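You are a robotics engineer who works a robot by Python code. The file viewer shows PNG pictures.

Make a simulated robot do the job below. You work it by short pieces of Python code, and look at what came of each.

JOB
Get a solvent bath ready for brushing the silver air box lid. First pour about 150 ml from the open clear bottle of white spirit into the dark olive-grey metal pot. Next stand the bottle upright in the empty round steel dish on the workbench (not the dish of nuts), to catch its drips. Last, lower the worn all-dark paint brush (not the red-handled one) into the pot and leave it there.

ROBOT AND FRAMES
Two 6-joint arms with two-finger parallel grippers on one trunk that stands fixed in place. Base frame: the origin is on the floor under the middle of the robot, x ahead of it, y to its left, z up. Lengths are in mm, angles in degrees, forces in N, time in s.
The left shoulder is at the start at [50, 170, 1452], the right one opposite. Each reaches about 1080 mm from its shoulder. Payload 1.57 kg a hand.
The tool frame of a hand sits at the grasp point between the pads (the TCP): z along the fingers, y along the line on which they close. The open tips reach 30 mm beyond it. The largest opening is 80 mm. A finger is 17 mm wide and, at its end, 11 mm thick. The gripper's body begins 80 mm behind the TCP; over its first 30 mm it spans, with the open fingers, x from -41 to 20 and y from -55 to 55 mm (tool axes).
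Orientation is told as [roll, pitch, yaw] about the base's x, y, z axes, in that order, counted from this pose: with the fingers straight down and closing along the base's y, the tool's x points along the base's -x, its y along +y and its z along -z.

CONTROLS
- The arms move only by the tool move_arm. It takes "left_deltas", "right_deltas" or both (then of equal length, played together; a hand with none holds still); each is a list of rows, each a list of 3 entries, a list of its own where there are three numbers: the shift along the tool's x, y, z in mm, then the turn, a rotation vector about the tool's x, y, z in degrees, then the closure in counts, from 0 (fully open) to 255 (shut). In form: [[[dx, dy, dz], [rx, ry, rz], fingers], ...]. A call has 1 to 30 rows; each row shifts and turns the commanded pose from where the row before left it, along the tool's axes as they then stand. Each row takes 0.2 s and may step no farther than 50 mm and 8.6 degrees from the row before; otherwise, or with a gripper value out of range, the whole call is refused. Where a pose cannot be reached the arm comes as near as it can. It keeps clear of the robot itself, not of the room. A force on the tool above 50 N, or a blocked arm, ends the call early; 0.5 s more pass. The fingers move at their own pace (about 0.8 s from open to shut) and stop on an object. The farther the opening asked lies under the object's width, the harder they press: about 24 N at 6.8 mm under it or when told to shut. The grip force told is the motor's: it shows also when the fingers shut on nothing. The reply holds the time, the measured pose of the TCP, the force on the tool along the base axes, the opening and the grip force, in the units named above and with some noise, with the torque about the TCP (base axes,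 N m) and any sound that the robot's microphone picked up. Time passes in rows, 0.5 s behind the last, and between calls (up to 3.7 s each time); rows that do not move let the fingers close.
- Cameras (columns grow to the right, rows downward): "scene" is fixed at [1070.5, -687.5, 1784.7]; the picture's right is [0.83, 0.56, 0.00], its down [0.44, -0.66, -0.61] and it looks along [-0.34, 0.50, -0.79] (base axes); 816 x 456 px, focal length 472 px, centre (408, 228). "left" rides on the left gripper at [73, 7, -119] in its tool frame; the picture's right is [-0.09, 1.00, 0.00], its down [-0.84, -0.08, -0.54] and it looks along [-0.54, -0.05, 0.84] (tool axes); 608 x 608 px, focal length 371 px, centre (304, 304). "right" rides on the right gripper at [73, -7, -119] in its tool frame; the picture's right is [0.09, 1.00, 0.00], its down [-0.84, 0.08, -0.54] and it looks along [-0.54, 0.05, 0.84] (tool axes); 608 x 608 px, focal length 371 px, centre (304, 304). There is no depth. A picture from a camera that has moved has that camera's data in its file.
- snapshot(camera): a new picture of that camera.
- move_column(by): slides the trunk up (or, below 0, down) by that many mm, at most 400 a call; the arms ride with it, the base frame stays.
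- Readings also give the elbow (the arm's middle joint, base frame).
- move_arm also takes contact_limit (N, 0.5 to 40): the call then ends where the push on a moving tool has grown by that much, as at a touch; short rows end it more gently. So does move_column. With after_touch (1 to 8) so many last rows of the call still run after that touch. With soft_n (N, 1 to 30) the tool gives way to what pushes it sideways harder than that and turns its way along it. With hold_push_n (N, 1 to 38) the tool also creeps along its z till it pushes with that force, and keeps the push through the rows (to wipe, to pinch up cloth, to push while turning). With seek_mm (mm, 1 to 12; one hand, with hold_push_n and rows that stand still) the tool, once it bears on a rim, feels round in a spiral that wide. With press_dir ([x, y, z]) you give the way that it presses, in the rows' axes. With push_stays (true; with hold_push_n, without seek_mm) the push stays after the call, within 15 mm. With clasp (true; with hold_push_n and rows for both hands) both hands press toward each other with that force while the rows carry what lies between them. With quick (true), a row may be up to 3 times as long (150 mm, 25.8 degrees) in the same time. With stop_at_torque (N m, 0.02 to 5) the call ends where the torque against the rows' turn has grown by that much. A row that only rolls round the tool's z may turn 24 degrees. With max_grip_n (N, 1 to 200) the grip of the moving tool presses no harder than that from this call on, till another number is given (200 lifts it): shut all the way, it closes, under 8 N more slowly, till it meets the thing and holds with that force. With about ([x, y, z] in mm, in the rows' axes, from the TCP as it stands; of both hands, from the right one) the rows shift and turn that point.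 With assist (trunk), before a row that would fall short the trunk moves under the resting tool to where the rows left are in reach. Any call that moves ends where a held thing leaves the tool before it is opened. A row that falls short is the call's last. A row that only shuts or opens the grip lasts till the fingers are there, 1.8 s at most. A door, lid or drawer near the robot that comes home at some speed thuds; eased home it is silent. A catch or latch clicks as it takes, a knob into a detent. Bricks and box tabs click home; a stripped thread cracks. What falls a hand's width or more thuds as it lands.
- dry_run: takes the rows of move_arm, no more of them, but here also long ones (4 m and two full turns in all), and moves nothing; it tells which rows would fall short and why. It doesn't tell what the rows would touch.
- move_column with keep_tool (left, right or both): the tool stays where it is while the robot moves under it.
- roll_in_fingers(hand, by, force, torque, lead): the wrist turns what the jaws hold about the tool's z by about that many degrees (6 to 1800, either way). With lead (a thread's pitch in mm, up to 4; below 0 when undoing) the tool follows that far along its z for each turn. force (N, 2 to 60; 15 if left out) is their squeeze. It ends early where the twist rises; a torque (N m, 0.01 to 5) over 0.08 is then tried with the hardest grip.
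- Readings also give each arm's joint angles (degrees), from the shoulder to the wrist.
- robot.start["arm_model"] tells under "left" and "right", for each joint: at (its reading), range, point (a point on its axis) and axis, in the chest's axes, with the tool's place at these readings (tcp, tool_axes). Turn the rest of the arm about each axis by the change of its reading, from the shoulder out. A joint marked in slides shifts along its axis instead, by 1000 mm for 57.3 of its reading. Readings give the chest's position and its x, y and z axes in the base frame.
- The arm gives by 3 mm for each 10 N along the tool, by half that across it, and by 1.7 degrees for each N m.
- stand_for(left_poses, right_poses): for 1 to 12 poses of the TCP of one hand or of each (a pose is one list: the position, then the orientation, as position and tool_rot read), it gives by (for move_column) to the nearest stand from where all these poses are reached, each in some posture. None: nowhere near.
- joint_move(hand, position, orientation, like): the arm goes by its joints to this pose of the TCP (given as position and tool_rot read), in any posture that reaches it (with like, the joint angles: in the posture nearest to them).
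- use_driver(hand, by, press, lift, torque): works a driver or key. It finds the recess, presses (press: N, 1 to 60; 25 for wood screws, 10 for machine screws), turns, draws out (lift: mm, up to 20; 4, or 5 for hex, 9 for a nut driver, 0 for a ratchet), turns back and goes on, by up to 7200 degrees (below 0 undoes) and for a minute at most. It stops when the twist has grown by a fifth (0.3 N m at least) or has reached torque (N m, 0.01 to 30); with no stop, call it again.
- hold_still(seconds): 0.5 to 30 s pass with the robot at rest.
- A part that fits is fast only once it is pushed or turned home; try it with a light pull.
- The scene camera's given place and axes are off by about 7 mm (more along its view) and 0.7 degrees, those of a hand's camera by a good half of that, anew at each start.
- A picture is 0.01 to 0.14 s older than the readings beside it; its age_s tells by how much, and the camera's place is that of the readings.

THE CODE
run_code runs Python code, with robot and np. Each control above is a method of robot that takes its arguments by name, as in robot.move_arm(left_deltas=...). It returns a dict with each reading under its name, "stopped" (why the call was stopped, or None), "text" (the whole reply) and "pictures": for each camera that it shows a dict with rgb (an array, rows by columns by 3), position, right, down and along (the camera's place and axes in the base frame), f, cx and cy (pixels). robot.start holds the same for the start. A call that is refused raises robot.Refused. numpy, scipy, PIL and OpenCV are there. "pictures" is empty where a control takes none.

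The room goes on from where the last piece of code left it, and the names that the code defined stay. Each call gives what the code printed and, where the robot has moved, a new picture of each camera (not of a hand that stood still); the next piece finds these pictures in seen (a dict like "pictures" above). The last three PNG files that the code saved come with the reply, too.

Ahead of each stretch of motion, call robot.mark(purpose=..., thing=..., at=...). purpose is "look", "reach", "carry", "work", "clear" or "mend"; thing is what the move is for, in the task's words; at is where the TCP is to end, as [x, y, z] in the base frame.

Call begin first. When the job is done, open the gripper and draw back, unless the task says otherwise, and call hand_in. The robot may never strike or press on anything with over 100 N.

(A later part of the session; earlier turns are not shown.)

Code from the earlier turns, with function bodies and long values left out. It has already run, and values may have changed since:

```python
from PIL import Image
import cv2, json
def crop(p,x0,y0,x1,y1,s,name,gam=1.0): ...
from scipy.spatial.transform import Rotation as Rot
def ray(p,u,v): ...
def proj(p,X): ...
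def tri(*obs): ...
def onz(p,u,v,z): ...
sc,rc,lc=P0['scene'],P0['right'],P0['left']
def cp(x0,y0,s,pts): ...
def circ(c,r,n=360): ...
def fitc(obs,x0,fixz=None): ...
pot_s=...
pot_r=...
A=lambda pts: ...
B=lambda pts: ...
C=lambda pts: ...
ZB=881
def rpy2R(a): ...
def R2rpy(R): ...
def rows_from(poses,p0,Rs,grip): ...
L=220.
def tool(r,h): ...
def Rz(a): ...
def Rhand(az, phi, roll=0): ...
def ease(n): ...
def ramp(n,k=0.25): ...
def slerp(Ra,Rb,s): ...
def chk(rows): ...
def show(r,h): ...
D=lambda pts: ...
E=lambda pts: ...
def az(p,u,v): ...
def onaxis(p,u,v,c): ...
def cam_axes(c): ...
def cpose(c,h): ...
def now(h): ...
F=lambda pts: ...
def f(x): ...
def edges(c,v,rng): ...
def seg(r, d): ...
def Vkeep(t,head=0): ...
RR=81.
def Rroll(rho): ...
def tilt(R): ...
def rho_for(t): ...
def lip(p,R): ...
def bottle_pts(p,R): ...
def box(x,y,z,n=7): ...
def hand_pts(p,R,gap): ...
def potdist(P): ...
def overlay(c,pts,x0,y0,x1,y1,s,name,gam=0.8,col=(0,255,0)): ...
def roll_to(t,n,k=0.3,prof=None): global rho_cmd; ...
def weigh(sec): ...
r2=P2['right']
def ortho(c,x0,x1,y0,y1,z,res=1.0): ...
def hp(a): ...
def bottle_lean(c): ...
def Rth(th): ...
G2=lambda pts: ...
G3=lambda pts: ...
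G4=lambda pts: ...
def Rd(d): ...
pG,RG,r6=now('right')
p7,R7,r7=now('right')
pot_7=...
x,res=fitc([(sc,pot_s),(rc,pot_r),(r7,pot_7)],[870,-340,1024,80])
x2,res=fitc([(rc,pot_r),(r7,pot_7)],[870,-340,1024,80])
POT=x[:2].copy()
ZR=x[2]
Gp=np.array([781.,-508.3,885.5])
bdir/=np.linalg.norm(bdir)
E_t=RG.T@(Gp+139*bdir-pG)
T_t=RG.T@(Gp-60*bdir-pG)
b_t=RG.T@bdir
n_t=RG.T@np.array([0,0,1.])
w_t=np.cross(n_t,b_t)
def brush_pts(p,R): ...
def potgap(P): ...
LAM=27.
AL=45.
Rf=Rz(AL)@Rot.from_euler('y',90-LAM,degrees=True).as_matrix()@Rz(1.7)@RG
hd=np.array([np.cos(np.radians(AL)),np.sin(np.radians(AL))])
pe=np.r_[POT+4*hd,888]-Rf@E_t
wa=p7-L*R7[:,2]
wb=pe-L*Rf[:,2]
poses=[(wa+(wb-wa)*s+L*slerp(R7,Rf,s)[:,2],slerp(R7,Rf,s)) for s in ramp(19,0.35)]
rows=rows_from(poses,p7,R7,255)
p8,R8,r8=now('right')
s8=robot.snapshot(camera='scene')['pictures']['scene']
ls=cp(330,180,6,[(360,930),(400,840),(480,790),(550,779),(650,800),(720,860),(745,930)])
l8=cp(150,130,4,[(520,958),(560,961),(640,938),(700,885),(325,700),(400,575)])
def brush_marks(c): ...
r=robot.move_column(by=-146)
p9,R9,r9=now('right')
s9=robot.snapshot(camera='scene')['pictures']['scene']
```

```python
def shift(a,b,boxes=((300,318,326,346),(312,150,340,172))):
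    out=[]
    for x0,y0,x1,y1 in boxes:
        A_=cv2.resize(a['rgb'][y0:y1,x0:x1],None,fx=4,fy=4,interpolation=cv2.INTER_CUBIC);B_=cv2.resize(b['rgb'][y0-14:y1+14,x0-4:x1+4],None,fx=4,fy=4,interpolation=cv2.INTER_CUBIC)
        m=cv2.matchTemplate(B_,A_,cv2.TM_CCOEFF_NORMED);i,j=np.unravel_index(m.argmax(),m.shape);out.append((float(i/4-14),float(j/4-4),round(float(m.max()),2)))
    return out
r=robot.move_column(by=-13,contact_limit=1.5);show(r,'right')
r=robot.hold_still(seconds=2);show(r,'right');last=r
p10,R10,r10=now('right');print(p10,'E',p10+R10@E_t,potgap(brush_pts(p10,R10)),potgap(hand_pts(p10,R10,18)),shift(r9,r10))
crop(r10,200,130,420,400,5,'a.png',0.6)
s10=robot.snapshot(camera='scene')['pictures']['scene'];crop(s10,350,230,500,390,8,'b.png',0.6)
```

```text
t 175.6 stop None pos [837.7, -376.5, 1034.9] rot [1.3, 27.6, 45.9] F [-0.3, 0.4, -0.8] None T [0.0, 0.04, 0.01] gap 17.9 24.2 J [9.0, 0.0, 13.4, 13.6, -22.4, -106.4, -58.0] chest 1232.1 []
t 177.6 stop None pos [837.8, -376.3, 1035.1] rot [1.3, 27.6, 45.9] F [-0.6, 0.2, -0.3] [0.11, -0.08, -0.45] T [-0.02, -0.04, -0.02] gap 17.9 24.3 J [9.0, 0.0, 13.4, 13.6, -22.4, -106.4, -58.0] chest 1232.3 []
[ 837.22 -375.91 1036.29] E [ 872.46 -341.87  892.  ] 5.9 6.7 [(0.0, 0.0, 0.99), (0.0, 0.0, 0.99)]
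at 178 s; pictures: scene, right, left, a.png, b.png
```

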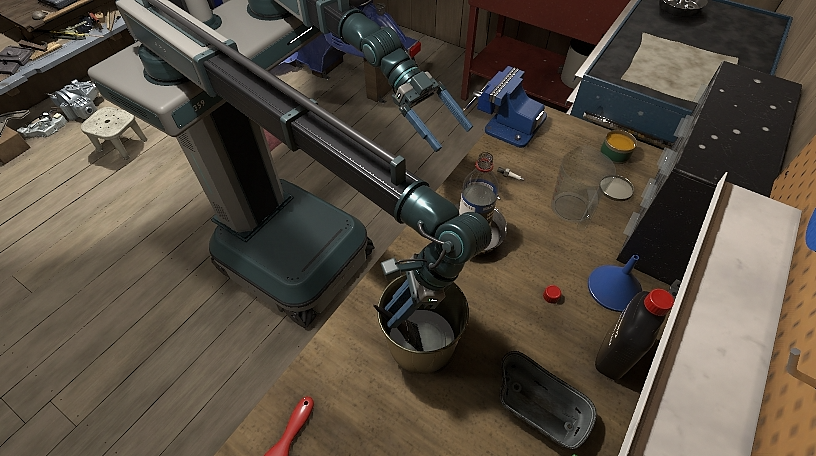

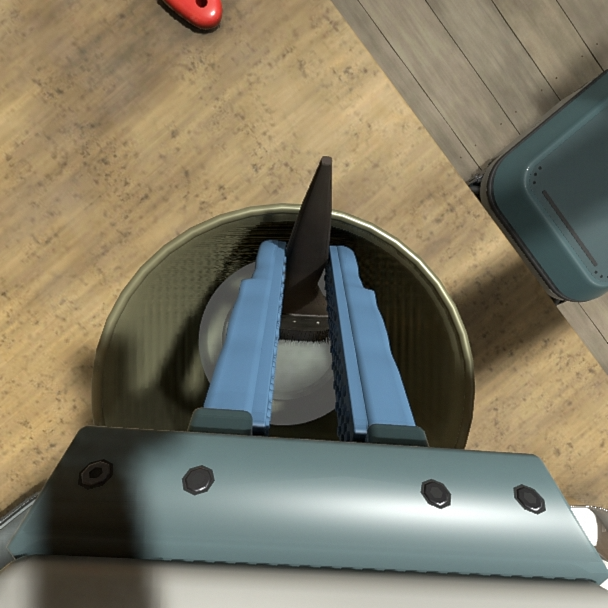

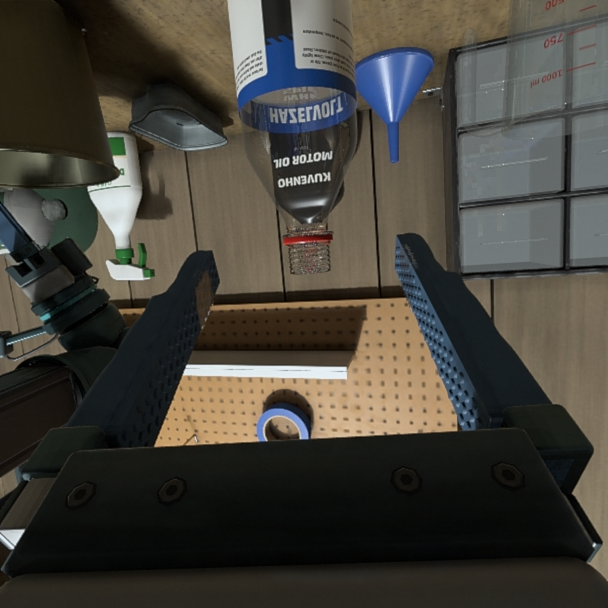

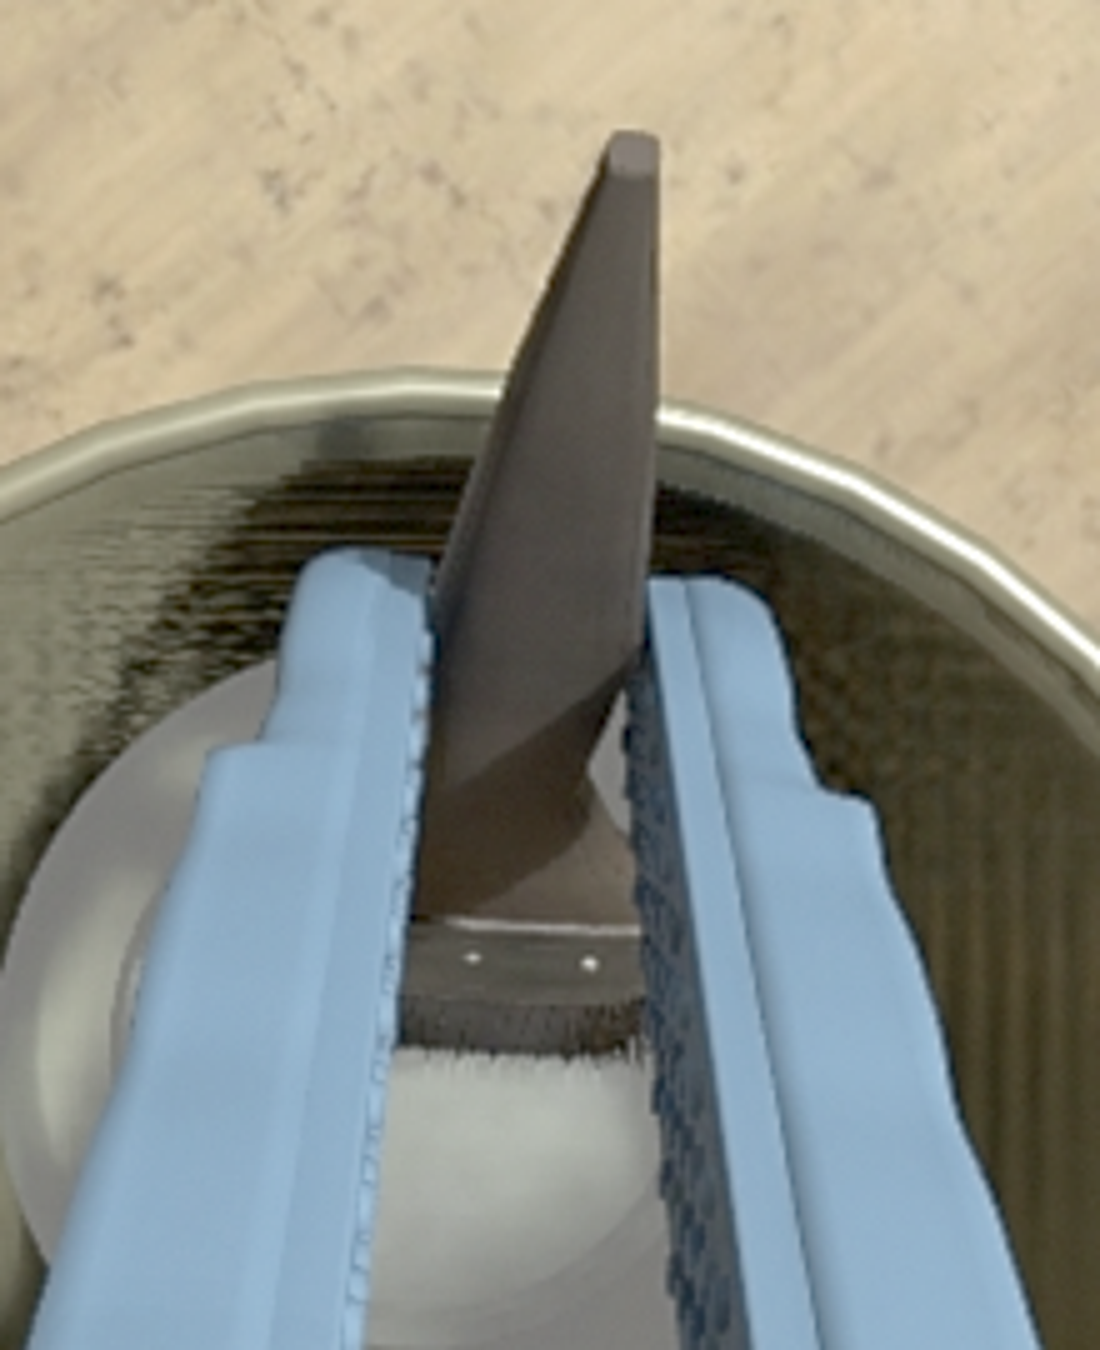

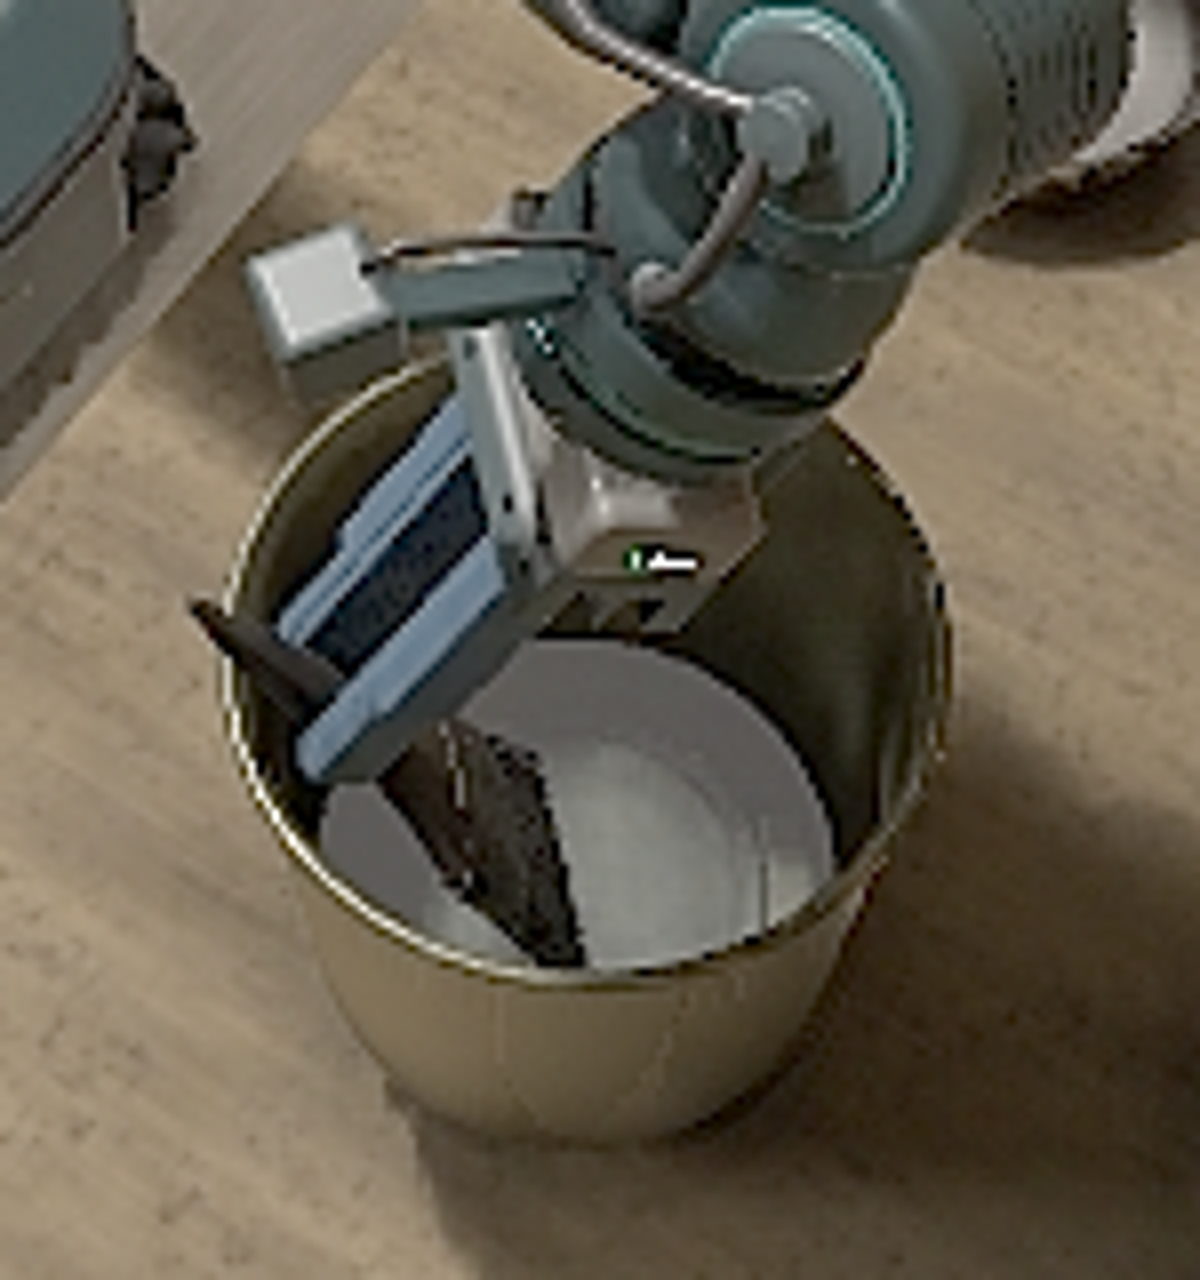

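```python
r=robot.move_column(by=-7,contact_limit=1.5);show(r,'right')
r=robot.hold_still(seconds=2);show(r,'right');last=r
p11,R11,r11=now('right');print(p11,'E',p11+R11@E_t,potgap(brush_pts(p11,R11)),potgap(hand_pts(p11,R11,18)),potgap(hand_pts(p11,R11,30)),shift(r9,r11))
crop(r11,200,130,420,400,5,'a.png',0.6)
```

```text
t 178.9 stop the force on the tool changed by as much as was asked; the commanded pose is now the measured one pos [838.6, -376.1, 1028.1] rot [1.3, 27.6, 45.9] F [0.6, 0.6, -1.0] None T [-0.04, 0.02, -0.02] gap 17.9 24.2 J [9.0, 0.0, 13.4, 13.6, -22.4, -106.4, -57.9] chest 1224.1 []
t 180.9 stop None pos [838.6, -376.0, 1028.0] rot [1.3, 27.5, 46.1] F [-1.1, 0.4, -0.3] [-0.01, -0.14, 0.26] T [0.01, 0.01, 0.02] gap 17.9 23.6 J [9.0, 0.0, 13.4, 13.6, -22.4, -106.4, -57.9] chest 1224.1 []
[ 838.12 -376.11 1029.39] E [ 873.64 -342.04  885.18] 3.5 6.7 4.5 [(0.0, 0.0, 0.9), (-0.5, 0.0, 0.99)]
at 181 s; pictures: scene, right, left, a.png
```

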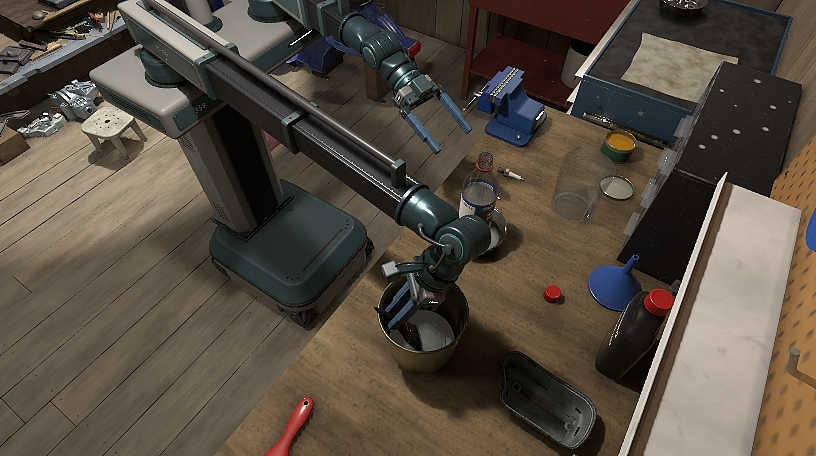

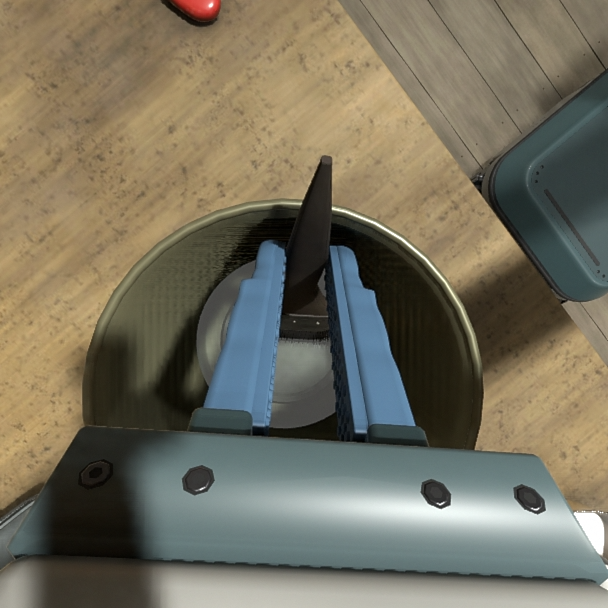

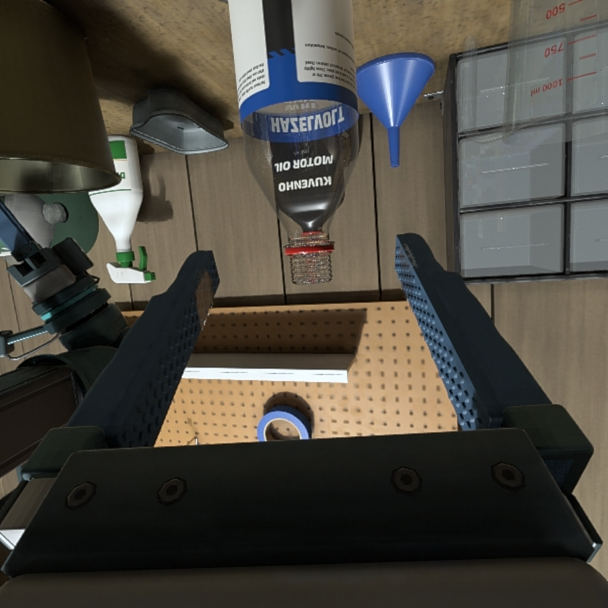

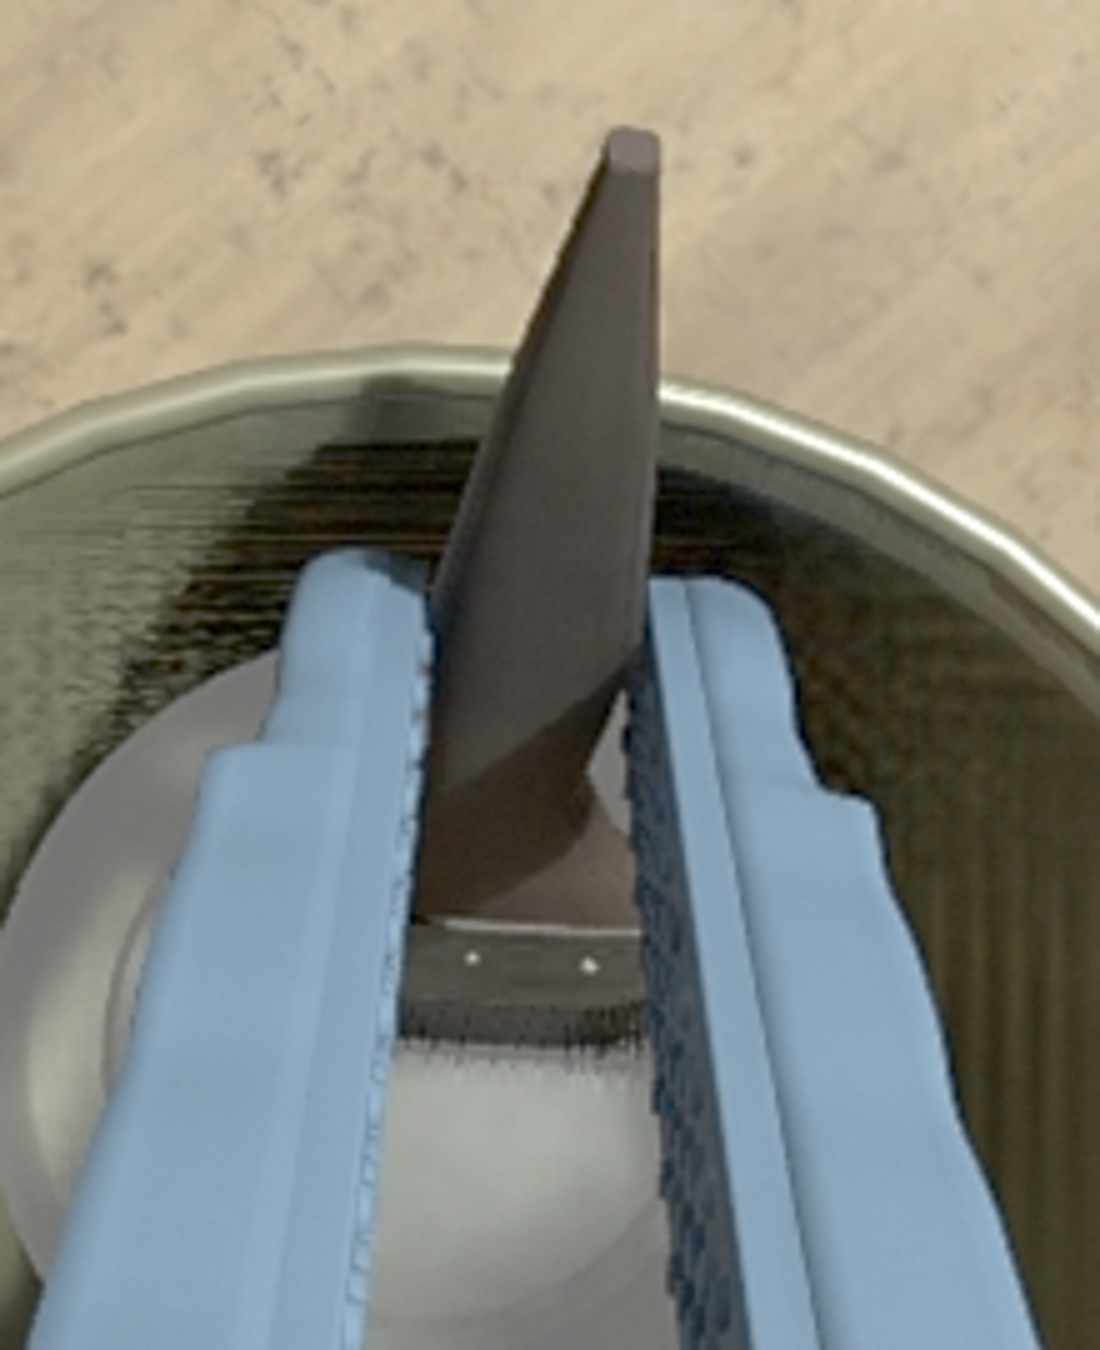

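```python
robot.mark(purpose='clear',thing='worn all-dark paint brush standing in the pot',at=[838,-376,1148])
r=robot.move_arm(right_deltas=[[[0,0,0],[0,0,0],150]]);show(r,'right');last=r
p12,R12,r12=now('right');crop(r12,200,110,420,400,4.5,'a.png',0.6)
s12=robot.snapshot(camera='scene')['pictures']['scene'];crop(s12,350,230,500,390,8,'b.png',0.6)
```

```text
t 182.1 stop None pos [838.3, -376.2, 1027.9] rot [1.3, 27.5, 46.1] F [0.1, -0.1, -0.3] [0.34, -0.05, 0.01] T [0.0, 0.01, -0.01] gap 32.8 0.0 J [9.0, 0.0, 13.4, 13.6, -22.4, -106.4, -58.0] chest 1224.1 []
at 182 s; pictures: scene, right, a.png, b.png
```

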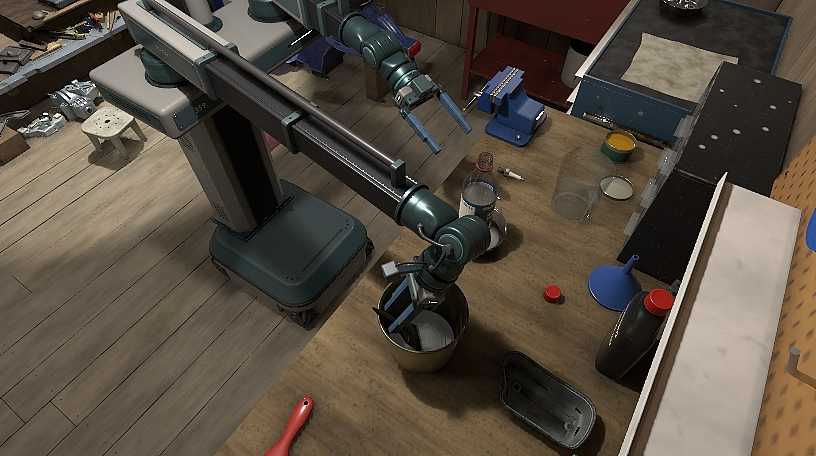

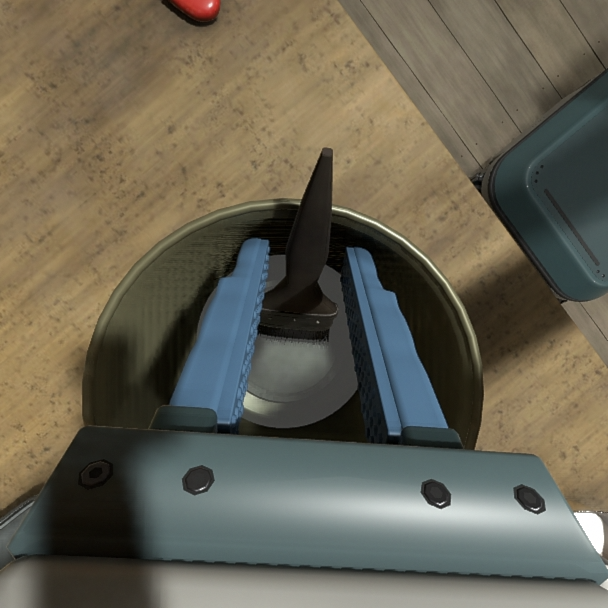

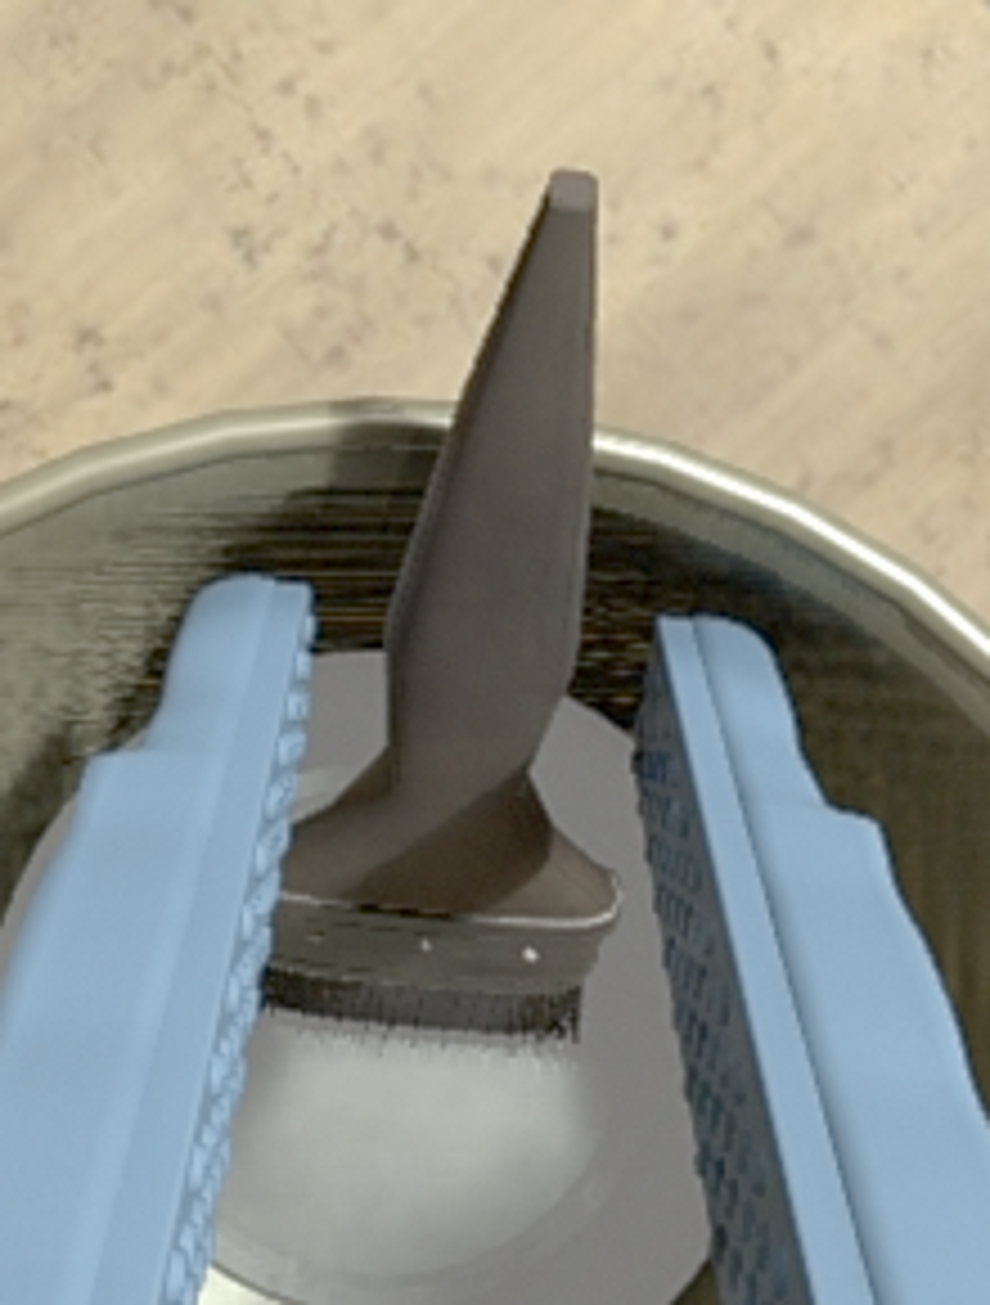

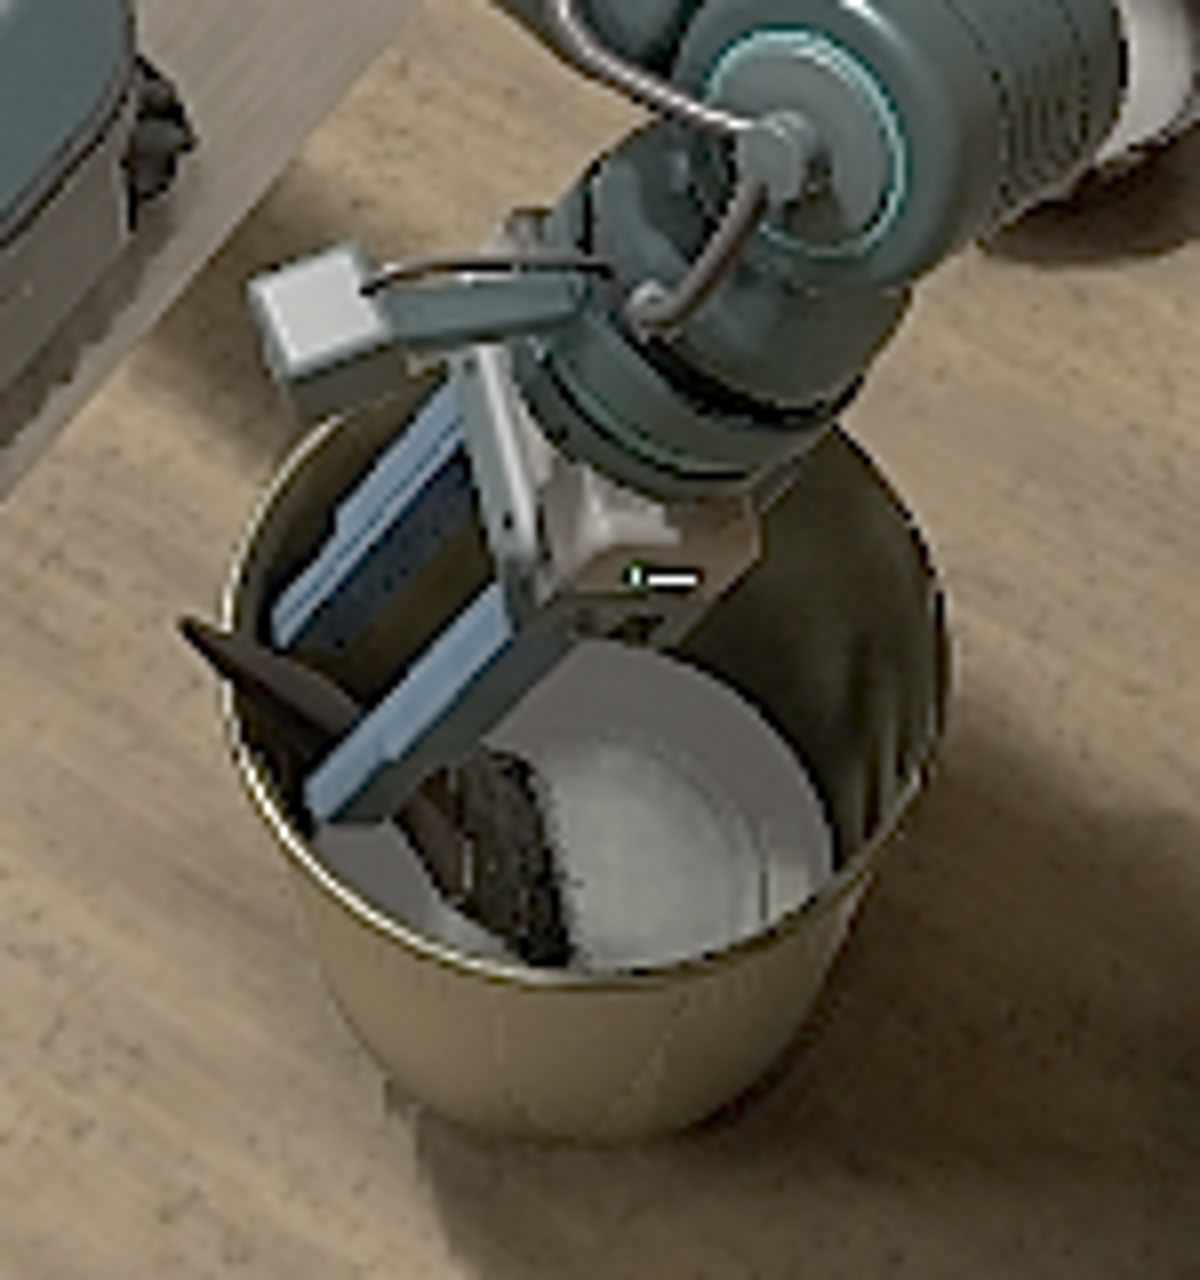

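```python
robot.mark(purpose='clear',thing='worn all-dark paint brush standing in the pot',at=[700,-354,1168])
r=robot.move_column(by=140);show(r,'right')
p13,R13,r13=now('right')
ua=np.array([np.cos(np.radians(-9)),np.sin(np.radians(-9)),0]);s_=ramp(7,0.4)
rows=rows_from([(p13-140*ua*s,R13) for s in s_],p13,R13,[100,50,0,0,0,0,0]);print(chk(rows))
r=robot.move_arm(right_deltas=rows);show(r,'right');show(r,'left');last=r
sE=robot.snapshot(camera='scene')['pictures']['scene']
crop(sE,340,130,680,400,4,'a.png',0.7)
d=np.abs(cv2.GaussianBlur(sE['rgb'].astype(np.float32),(0,0),1)-cv2.GaussianBlur(sc['rgb'].astype(np.float32),(0,0),1)).max(2)
Image.fromarray(np.clip(d*4,0,255).astype(np.uint8)).resize((1632,912)).save('b.png')
```

```text
t 184.2 stop None pos [837.9, -376.1, 1167.4] rot [1.4, 27.6, 46.1] F [0.0, 0.4, 0.2] None T [-0.01, -0.03, -0.02] gap 32.9 0.0 J [9.0, 0.0, 13.4, 13.5, -22.4, -106.5, -58.0] chest 1365.1 []
(7, np.float64(33.2), np.float64(0.0))
t 186.0 stop None pos [699.5, -354.8, 1168.4] rot [1.5, 27.7, 46.1] F [-0.5, -0.9, 0.0] None T [0.01, 0.01, 0.01] gap 79.4 0.0 J [9.0, 0.0, 9.5, 9.6, -22.4, -106.6, -58.1] chest 1365.1 []
t 186.0 stop None pos [718.1, -19.1, 1271.1] rot [-0.1, -65.2, -14.1] F [0.0, -0.3, -0.6] None T [-0.02, 0.01, 0.0] gap 79.9 0.1 J [-16.6, 0.0, 2.5, 2.9, -5.1, -24.9, 5.7] chest 1365.1 []
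at 186 s; pictures: scene, right, left, a.png, b.png
```

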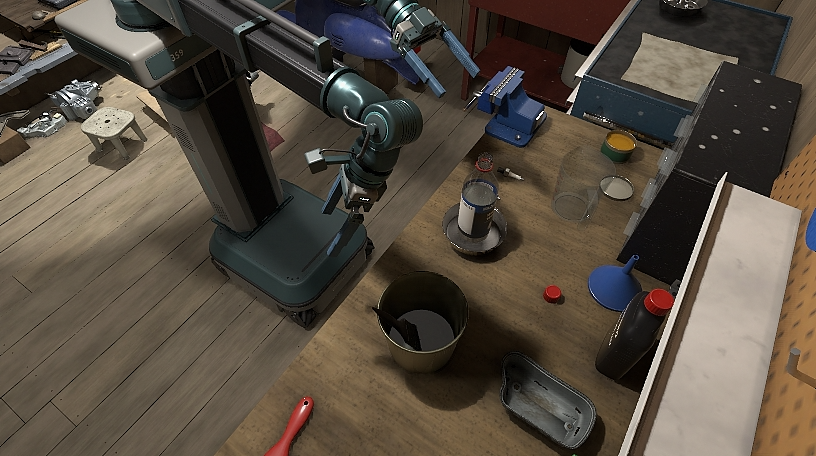

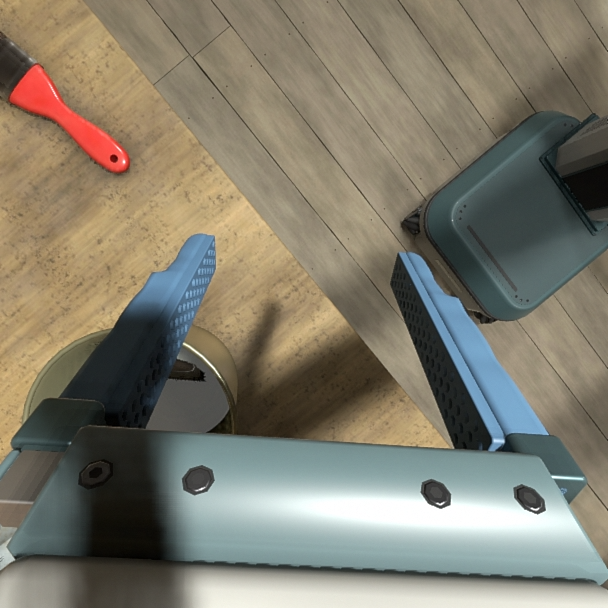

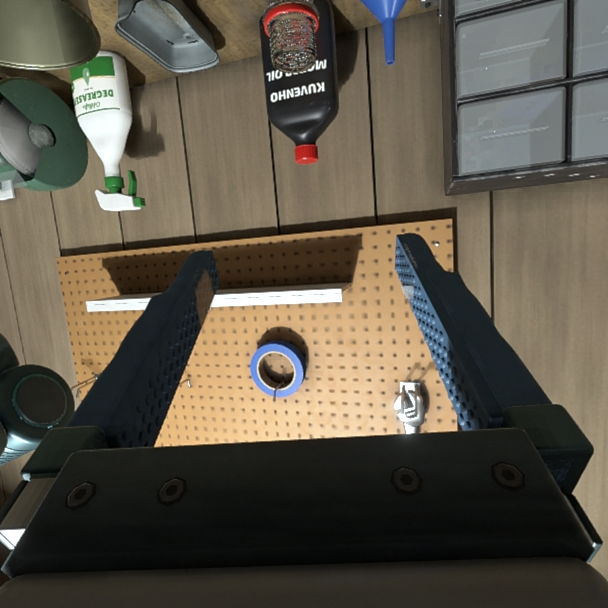

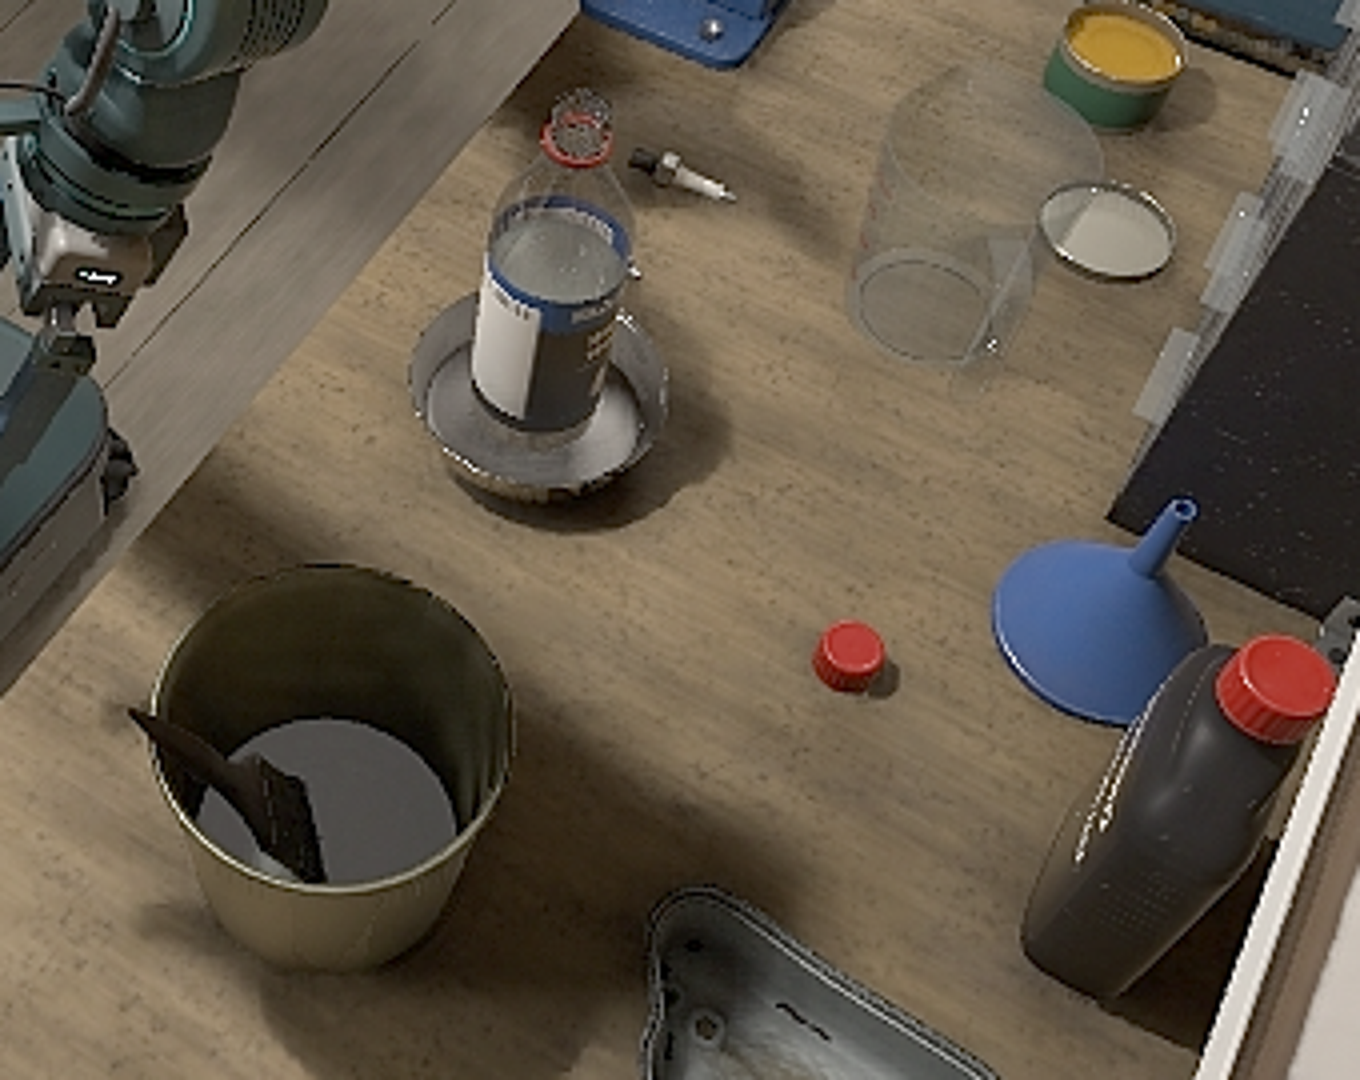

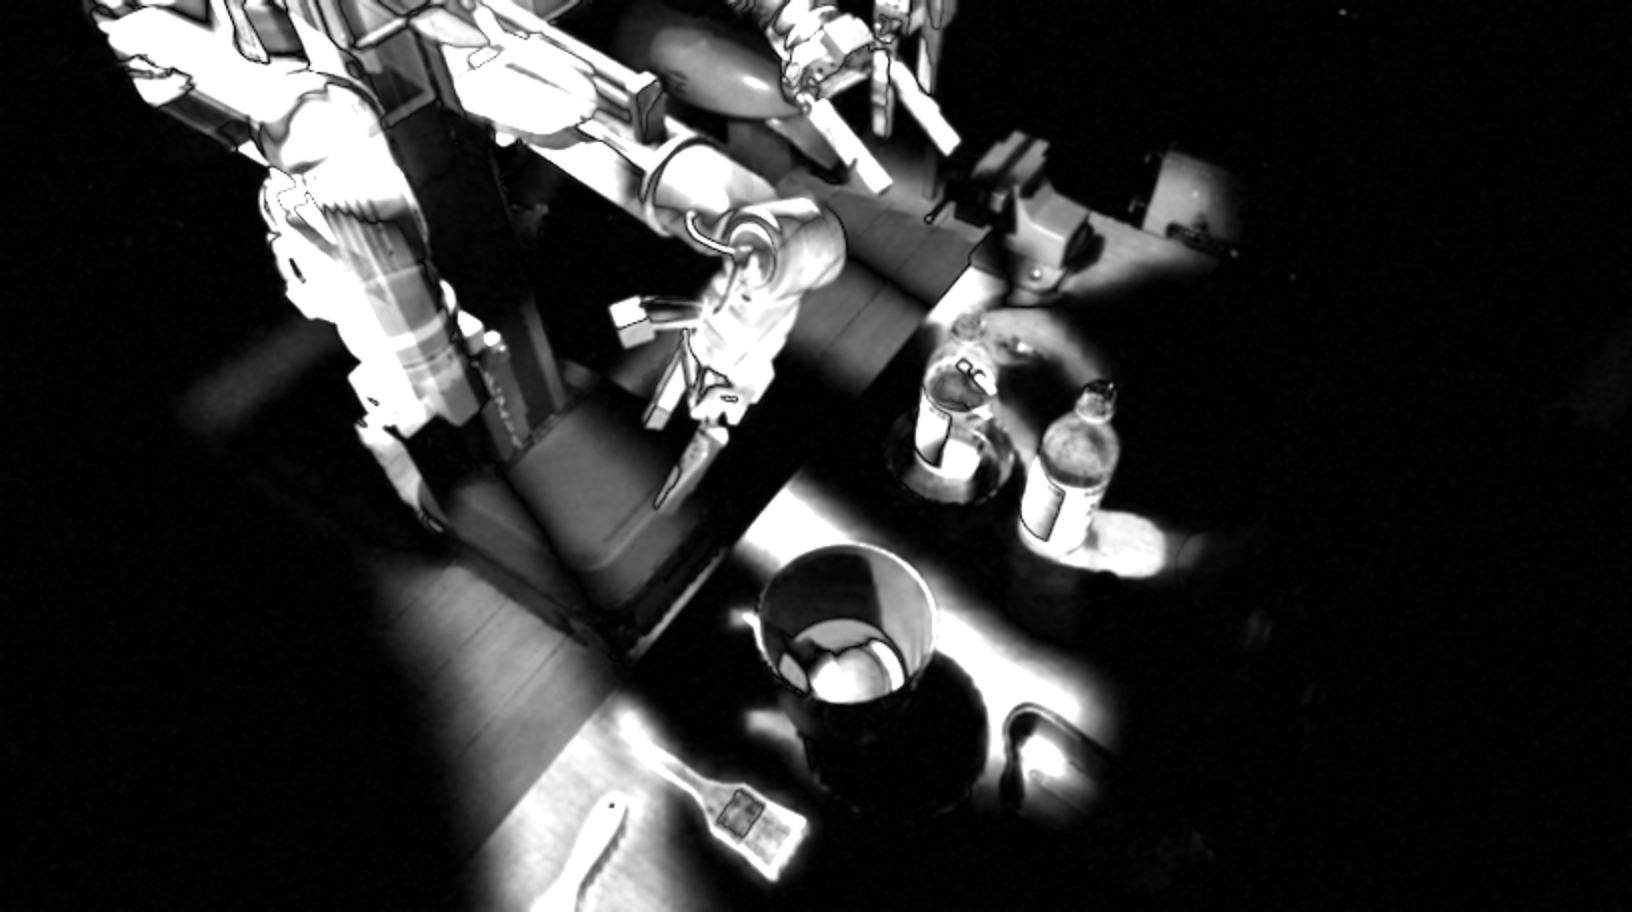

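```python
r=robot.hold_still(seconds=4);print(r['stopped'],[l for l in r['text'].split('\n') if 'sound' in l or 'heard' in l])
sF=robot.snapshot(camera='scene')['pictures']['scene']
im=Image.new('RGB',(1440,1000))
for i,c in enumerate((sE,sF)):
    a=c['rgb'][140:390,355:535];im.paste(Image.fromarray((255*(a/255.)**0.6).astype(np.uint8)).resize((720,1000),Image.BICUBIC),(720*i,0))
im.save('a.png')
```

```text
None []
at 190 s; pictures: scene, a.png
```

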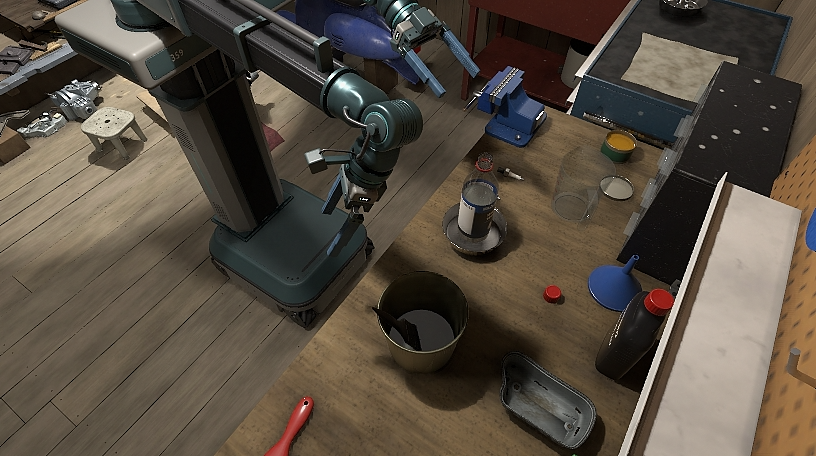

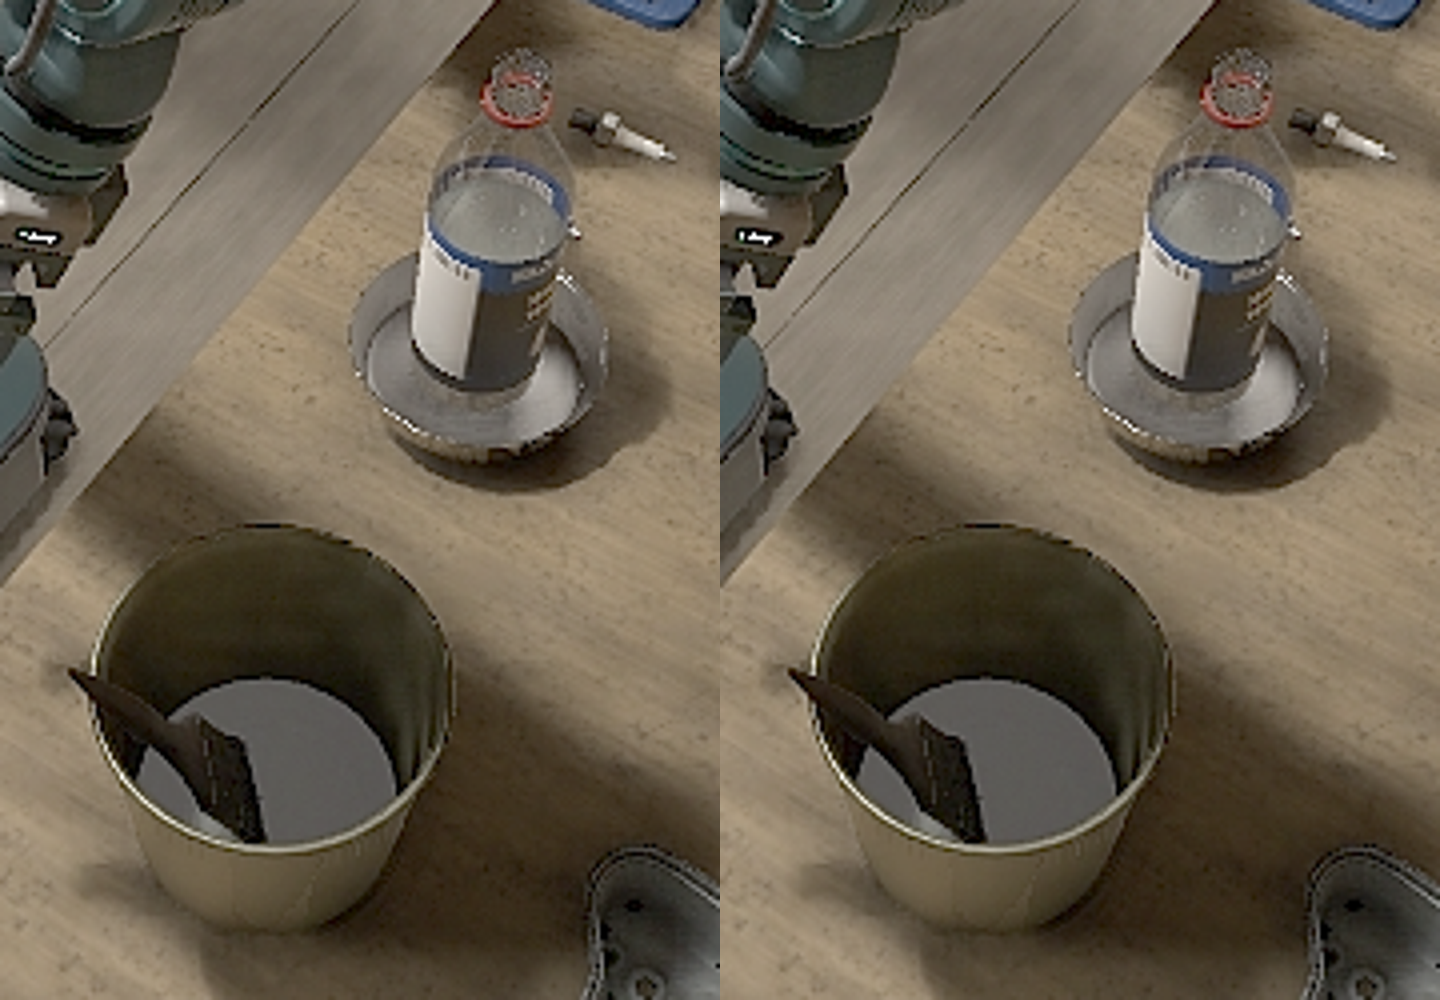

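Request:
hand_in()

```text
Handed in.
```

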